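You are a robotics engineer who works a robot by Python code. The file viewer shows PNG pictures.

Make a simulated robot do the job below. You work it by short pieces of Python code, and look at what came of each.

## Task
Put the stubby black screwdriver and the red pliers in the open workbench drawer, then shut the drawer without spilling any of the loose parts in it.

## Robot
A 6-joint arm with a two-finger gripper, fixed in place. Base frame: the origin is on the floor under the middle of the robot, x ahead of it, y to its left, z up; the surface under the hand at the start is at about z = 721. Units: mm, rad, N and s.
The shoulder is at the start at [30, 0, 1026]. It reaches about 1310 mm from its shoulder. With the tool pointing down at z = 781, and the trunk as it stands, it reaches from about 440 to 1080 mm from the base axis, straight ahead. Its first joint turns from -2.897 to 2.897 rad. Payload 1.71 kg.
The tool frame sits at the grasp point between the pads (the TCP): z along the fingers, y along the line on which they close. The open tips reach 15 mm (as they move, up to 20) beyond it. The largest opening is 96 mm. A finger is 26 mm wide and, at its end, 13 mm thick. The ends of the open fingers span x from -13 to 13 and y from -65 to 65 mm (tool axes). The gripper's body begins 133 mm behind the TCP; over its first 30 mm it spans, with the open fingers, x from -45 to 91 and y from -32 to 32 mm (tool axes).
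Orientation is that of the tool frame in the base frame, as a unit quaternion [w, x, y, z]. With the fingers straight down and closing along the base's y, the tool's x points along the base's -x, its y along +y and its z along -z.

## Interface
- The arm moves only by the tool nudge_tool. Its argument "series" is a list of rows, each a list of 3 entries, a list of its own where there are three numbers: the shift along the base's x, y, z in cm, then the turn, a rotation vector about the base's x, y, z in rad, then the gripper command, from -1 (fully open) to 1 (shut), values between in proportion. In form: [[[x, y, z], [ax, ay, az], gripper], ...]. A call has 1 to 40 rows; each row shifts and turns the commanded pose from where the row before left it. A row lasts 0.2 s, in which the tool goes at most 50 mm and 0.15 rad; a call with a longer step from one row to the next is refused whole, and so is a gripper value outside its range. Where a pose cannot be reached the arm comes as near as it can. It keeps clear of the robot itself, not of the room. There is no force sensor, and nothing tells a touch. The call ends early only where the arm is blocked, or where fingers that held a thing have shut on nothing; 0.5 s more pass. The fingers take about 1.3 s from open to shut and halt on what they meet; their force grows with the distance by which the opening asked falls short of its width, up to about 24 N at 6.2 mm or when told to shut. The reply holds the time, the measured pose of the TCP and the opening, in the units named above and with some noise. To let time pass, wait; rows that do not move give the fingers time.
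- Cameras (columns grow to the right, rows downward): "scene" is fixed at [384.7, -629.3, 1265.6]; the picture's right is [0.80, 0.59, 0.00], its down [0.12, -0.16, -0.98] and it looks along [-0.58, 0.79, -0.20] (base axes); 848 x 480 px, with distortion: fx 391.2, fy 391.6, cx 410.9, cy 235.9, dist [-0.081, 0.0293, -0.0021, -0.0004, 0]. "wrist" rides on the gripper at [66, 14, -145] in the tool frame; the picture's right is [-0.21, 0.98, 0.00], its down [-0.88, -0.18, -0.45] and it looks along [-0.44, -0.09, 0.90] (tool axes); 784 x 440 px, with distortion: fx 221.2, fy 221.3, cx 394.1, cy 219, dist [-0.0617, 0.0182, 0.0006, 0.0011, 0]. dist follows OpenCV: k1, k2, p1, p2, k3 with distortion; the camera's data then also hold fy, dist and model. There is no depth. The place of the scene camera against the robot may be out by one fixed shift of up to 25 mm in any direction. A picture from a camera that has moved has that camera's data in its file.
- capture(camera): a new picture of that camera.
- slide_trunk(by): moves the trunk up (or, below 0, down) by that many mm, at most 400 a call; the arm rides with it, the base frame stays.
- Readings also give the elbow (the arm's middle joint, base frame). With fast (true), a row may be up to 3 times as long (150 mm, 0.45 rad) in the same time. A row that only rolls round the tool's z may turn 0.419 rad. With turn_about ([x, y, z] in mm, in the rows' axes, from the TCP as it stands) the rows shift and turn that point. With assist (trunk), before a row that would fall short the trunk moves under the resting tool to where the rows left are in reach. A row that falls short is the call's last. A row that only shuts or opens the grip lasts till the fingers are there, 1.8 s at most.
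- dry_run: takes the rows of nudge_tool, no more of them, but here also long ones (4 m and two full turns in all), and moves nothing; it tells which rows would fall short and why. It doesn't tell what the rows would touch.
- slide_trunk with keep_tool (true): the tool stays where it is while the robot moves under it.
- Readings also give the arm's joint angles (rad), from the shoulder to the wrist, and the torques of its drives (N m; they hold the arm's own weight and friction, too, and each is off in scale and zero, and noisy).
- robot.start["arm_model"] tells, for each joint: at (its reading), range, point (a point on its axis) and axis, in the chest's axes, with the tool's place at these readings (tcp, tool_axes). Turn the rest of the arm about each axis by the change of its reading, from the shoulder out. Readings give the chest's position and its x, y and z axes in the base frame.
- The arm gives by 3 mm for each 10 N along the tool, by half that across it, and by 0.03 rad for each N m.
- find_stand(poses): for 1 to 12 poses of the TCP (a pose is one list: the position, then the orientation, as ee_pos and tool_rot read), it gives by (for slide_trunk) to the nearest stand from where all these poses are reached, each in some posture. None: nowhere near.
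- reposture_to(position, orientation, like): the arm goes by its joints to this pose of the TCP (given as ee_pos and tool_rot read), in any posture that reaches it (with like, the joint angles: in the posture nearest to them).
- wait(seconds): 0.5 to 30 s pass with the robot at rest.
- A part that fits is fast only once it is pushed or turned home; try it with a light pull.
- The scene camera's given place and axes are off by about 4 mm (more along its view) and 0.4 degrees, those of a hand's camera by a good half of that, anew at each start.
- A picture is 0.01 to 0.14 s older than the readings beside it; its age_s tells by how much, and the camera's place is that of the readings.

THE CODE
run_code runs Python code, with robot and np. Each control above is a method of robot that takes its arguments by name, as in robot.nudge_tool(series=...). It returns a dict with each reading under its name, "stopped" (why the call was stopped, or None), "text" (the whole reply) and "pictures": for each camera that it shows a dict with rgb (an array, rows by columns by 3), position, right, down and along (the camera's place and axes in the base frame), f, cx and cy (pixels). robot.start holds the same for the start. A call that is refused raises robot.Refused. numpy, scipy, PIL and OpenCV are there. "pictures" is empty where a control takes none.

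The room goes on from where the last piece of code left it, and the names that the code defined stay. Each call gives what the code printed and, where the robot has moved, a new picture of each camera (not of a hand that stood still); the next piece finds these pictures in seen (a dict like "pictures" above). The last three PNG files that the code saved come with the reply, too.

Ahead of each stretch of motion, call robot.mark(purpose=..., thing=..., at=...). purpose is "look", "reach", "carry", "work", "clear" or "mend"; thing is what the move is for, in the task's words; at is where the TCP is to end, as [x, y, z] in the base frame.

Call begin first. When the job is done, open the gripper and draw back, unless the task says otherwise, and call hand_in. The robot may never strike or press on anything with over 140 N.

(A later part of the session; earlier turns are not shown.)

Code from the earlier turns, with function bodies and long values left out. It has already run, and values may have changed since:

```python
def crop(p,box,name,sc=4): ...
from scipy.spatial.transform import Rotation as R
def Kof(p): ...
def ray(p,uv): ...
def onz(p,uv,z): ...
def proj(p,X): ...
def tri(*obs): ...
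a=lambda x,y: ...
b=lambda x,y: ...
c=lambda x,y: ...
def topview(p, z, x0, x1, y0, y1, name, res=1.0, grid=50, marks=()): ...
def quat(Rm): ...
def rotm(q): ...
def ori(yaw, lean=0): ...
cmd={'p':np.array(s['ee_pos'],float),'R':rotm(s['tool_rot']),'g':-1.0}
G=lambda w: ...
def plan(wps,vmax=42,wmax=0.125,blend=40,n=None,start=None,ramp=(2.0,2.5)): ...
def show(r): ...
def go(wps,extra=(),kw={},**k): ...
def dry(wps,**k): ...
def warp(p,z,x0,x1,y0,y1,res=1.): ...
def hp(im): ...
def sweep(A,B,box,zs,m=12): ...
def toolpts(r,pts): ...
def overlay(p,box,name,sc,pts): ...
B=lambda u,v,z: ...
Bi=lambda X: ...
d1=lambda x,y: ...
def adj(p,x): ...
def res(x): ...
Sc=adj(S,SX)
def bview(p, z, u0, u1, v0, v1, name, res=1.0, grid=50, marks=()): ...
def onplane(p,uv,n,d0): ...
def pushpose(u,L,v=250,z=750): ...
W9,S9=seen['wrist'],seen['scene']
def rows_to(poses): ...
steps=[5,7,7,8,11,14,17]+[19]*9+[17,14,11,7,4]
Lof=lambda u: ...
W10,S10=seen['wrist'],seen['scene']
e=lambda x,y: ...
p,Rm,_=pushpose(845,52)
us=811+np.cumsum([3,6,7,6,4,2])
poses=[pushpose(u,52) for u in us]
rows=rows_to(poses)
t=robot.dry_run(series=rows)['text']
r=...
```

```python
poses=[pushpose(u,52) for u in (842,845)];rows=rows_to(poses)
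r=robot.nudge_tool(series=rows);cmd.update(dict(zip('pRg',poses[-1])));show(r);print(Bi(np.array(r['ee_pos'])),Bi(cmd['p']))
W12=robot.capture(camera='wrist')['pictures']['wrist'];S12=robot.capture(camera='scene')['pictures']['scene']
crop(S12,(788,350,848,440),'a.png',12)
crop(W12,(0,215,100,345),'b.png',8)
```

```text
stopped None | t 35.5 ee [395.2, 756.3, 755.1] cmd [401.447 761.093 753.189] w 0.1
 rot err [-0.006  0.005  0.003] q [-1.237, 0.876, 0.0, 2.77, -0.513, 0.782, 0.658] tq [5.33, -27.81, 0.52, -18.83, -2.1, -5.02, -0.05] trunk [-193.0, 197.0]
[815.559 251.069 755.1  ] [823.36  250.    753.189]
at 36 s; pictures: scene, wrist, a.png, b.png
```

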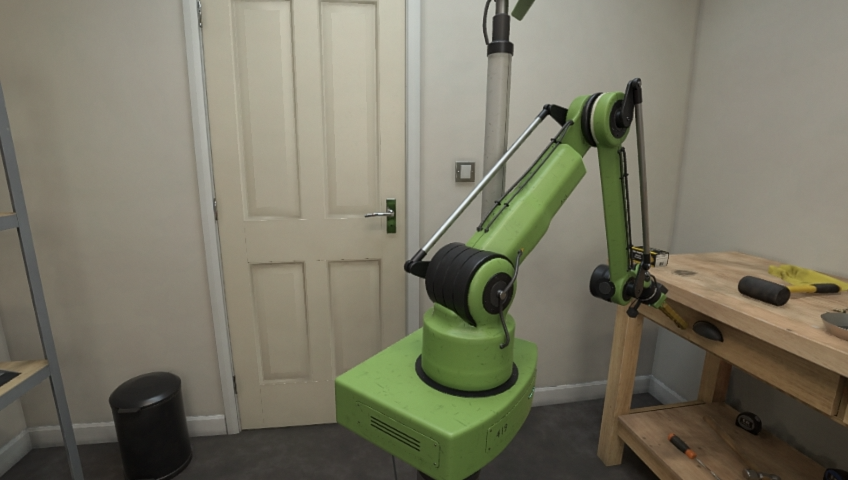

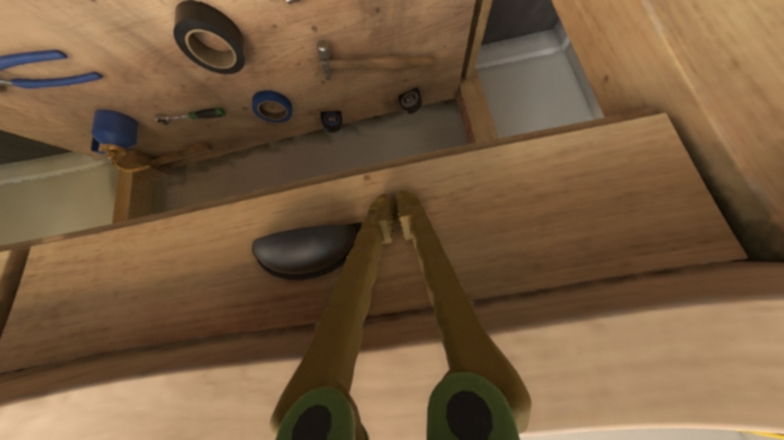

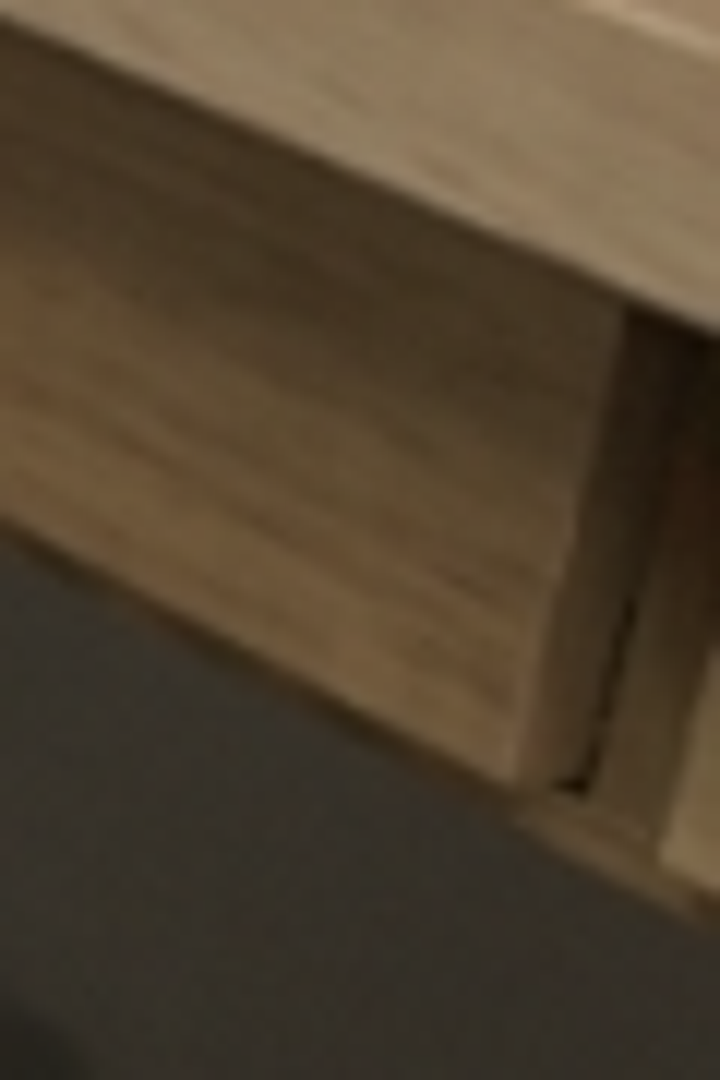

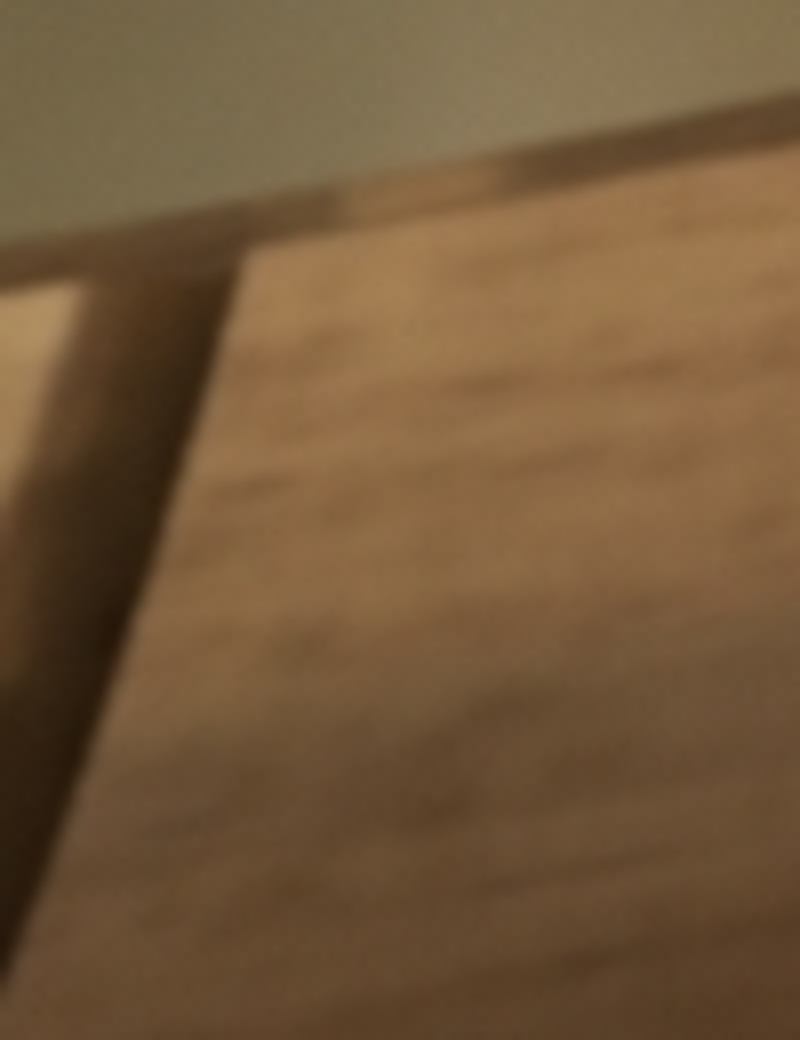

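```python
end=B(650,250,845)
wp=[(B(765,250,772),ori(45.3,49),1),(end,ori(45.3,36),-1)]
n,t=dry(wp,vmax=32);print(n,t)
if t.startswith('every'):
    robot.mark(purpose='clear',thing='workbench drawer',at=end.tolist())
    r=go(wp,vmax=32)
    W13=robot.capture(camera='wrist')['pictures']['wrist'];S13=robot.capture(camera='scene')['pictures']['scene']
    crop(S13,(788,350,848,440),'a.png',12)
    crop(S13,(548,220,848,480),'b.png',4)
```

```text
9 every row is in reach
9 rows
stopped None | t 37.8 ee [281.2, 638.3, 846.4] cmd [279.507 637.868 845.   ] w 95.7
 rot err [0.    0.003 0.002] q [-1.33, 0.501, 0.0, 2.672, -0.368, 1.038, 0.637] tq [-0.62, -25.31, 0.6, -9.73, -0.3, -0.57, -0.03] trunk [-193.0, 197.0]
at 38 s; pictures: scene, wrist, a.png, b.png
```

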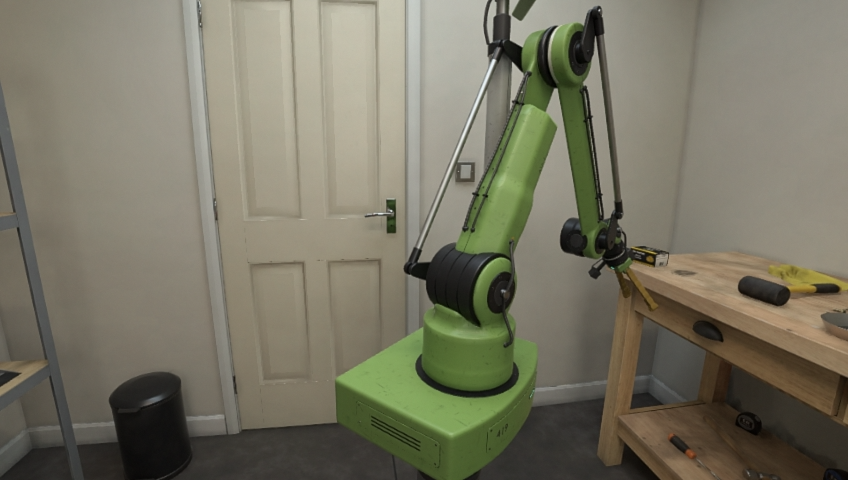

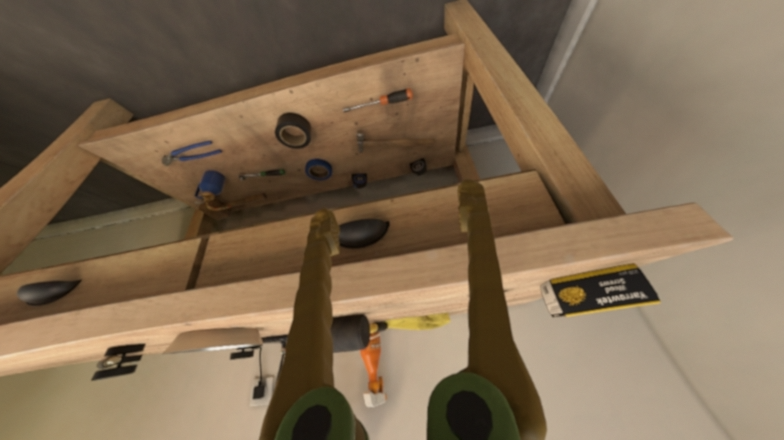

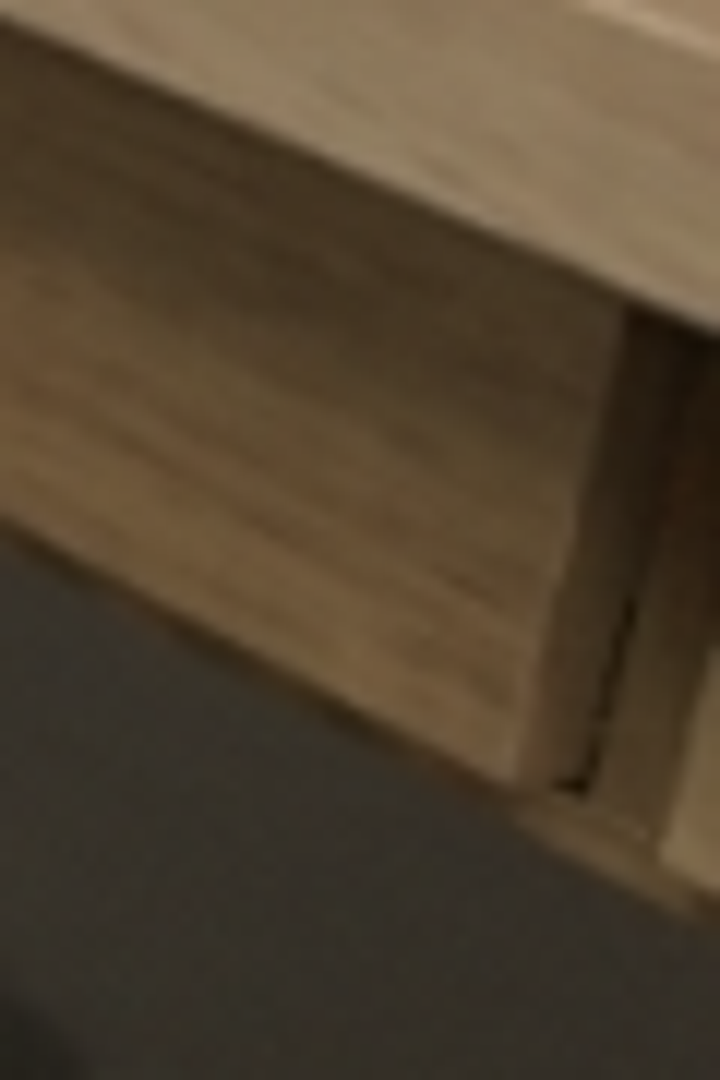

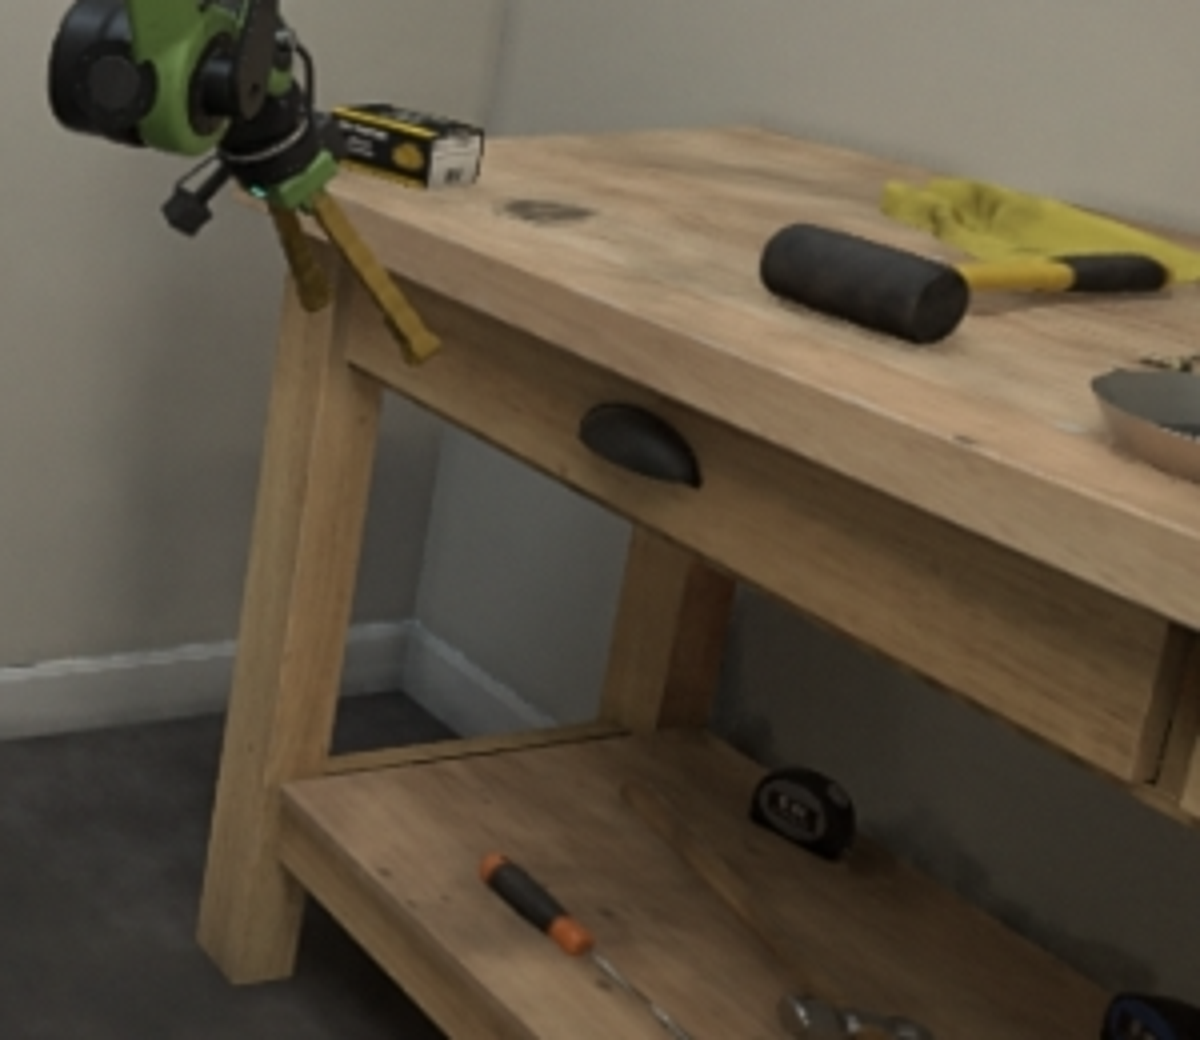

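Request:
hand_in()

```text
Handed in.
```

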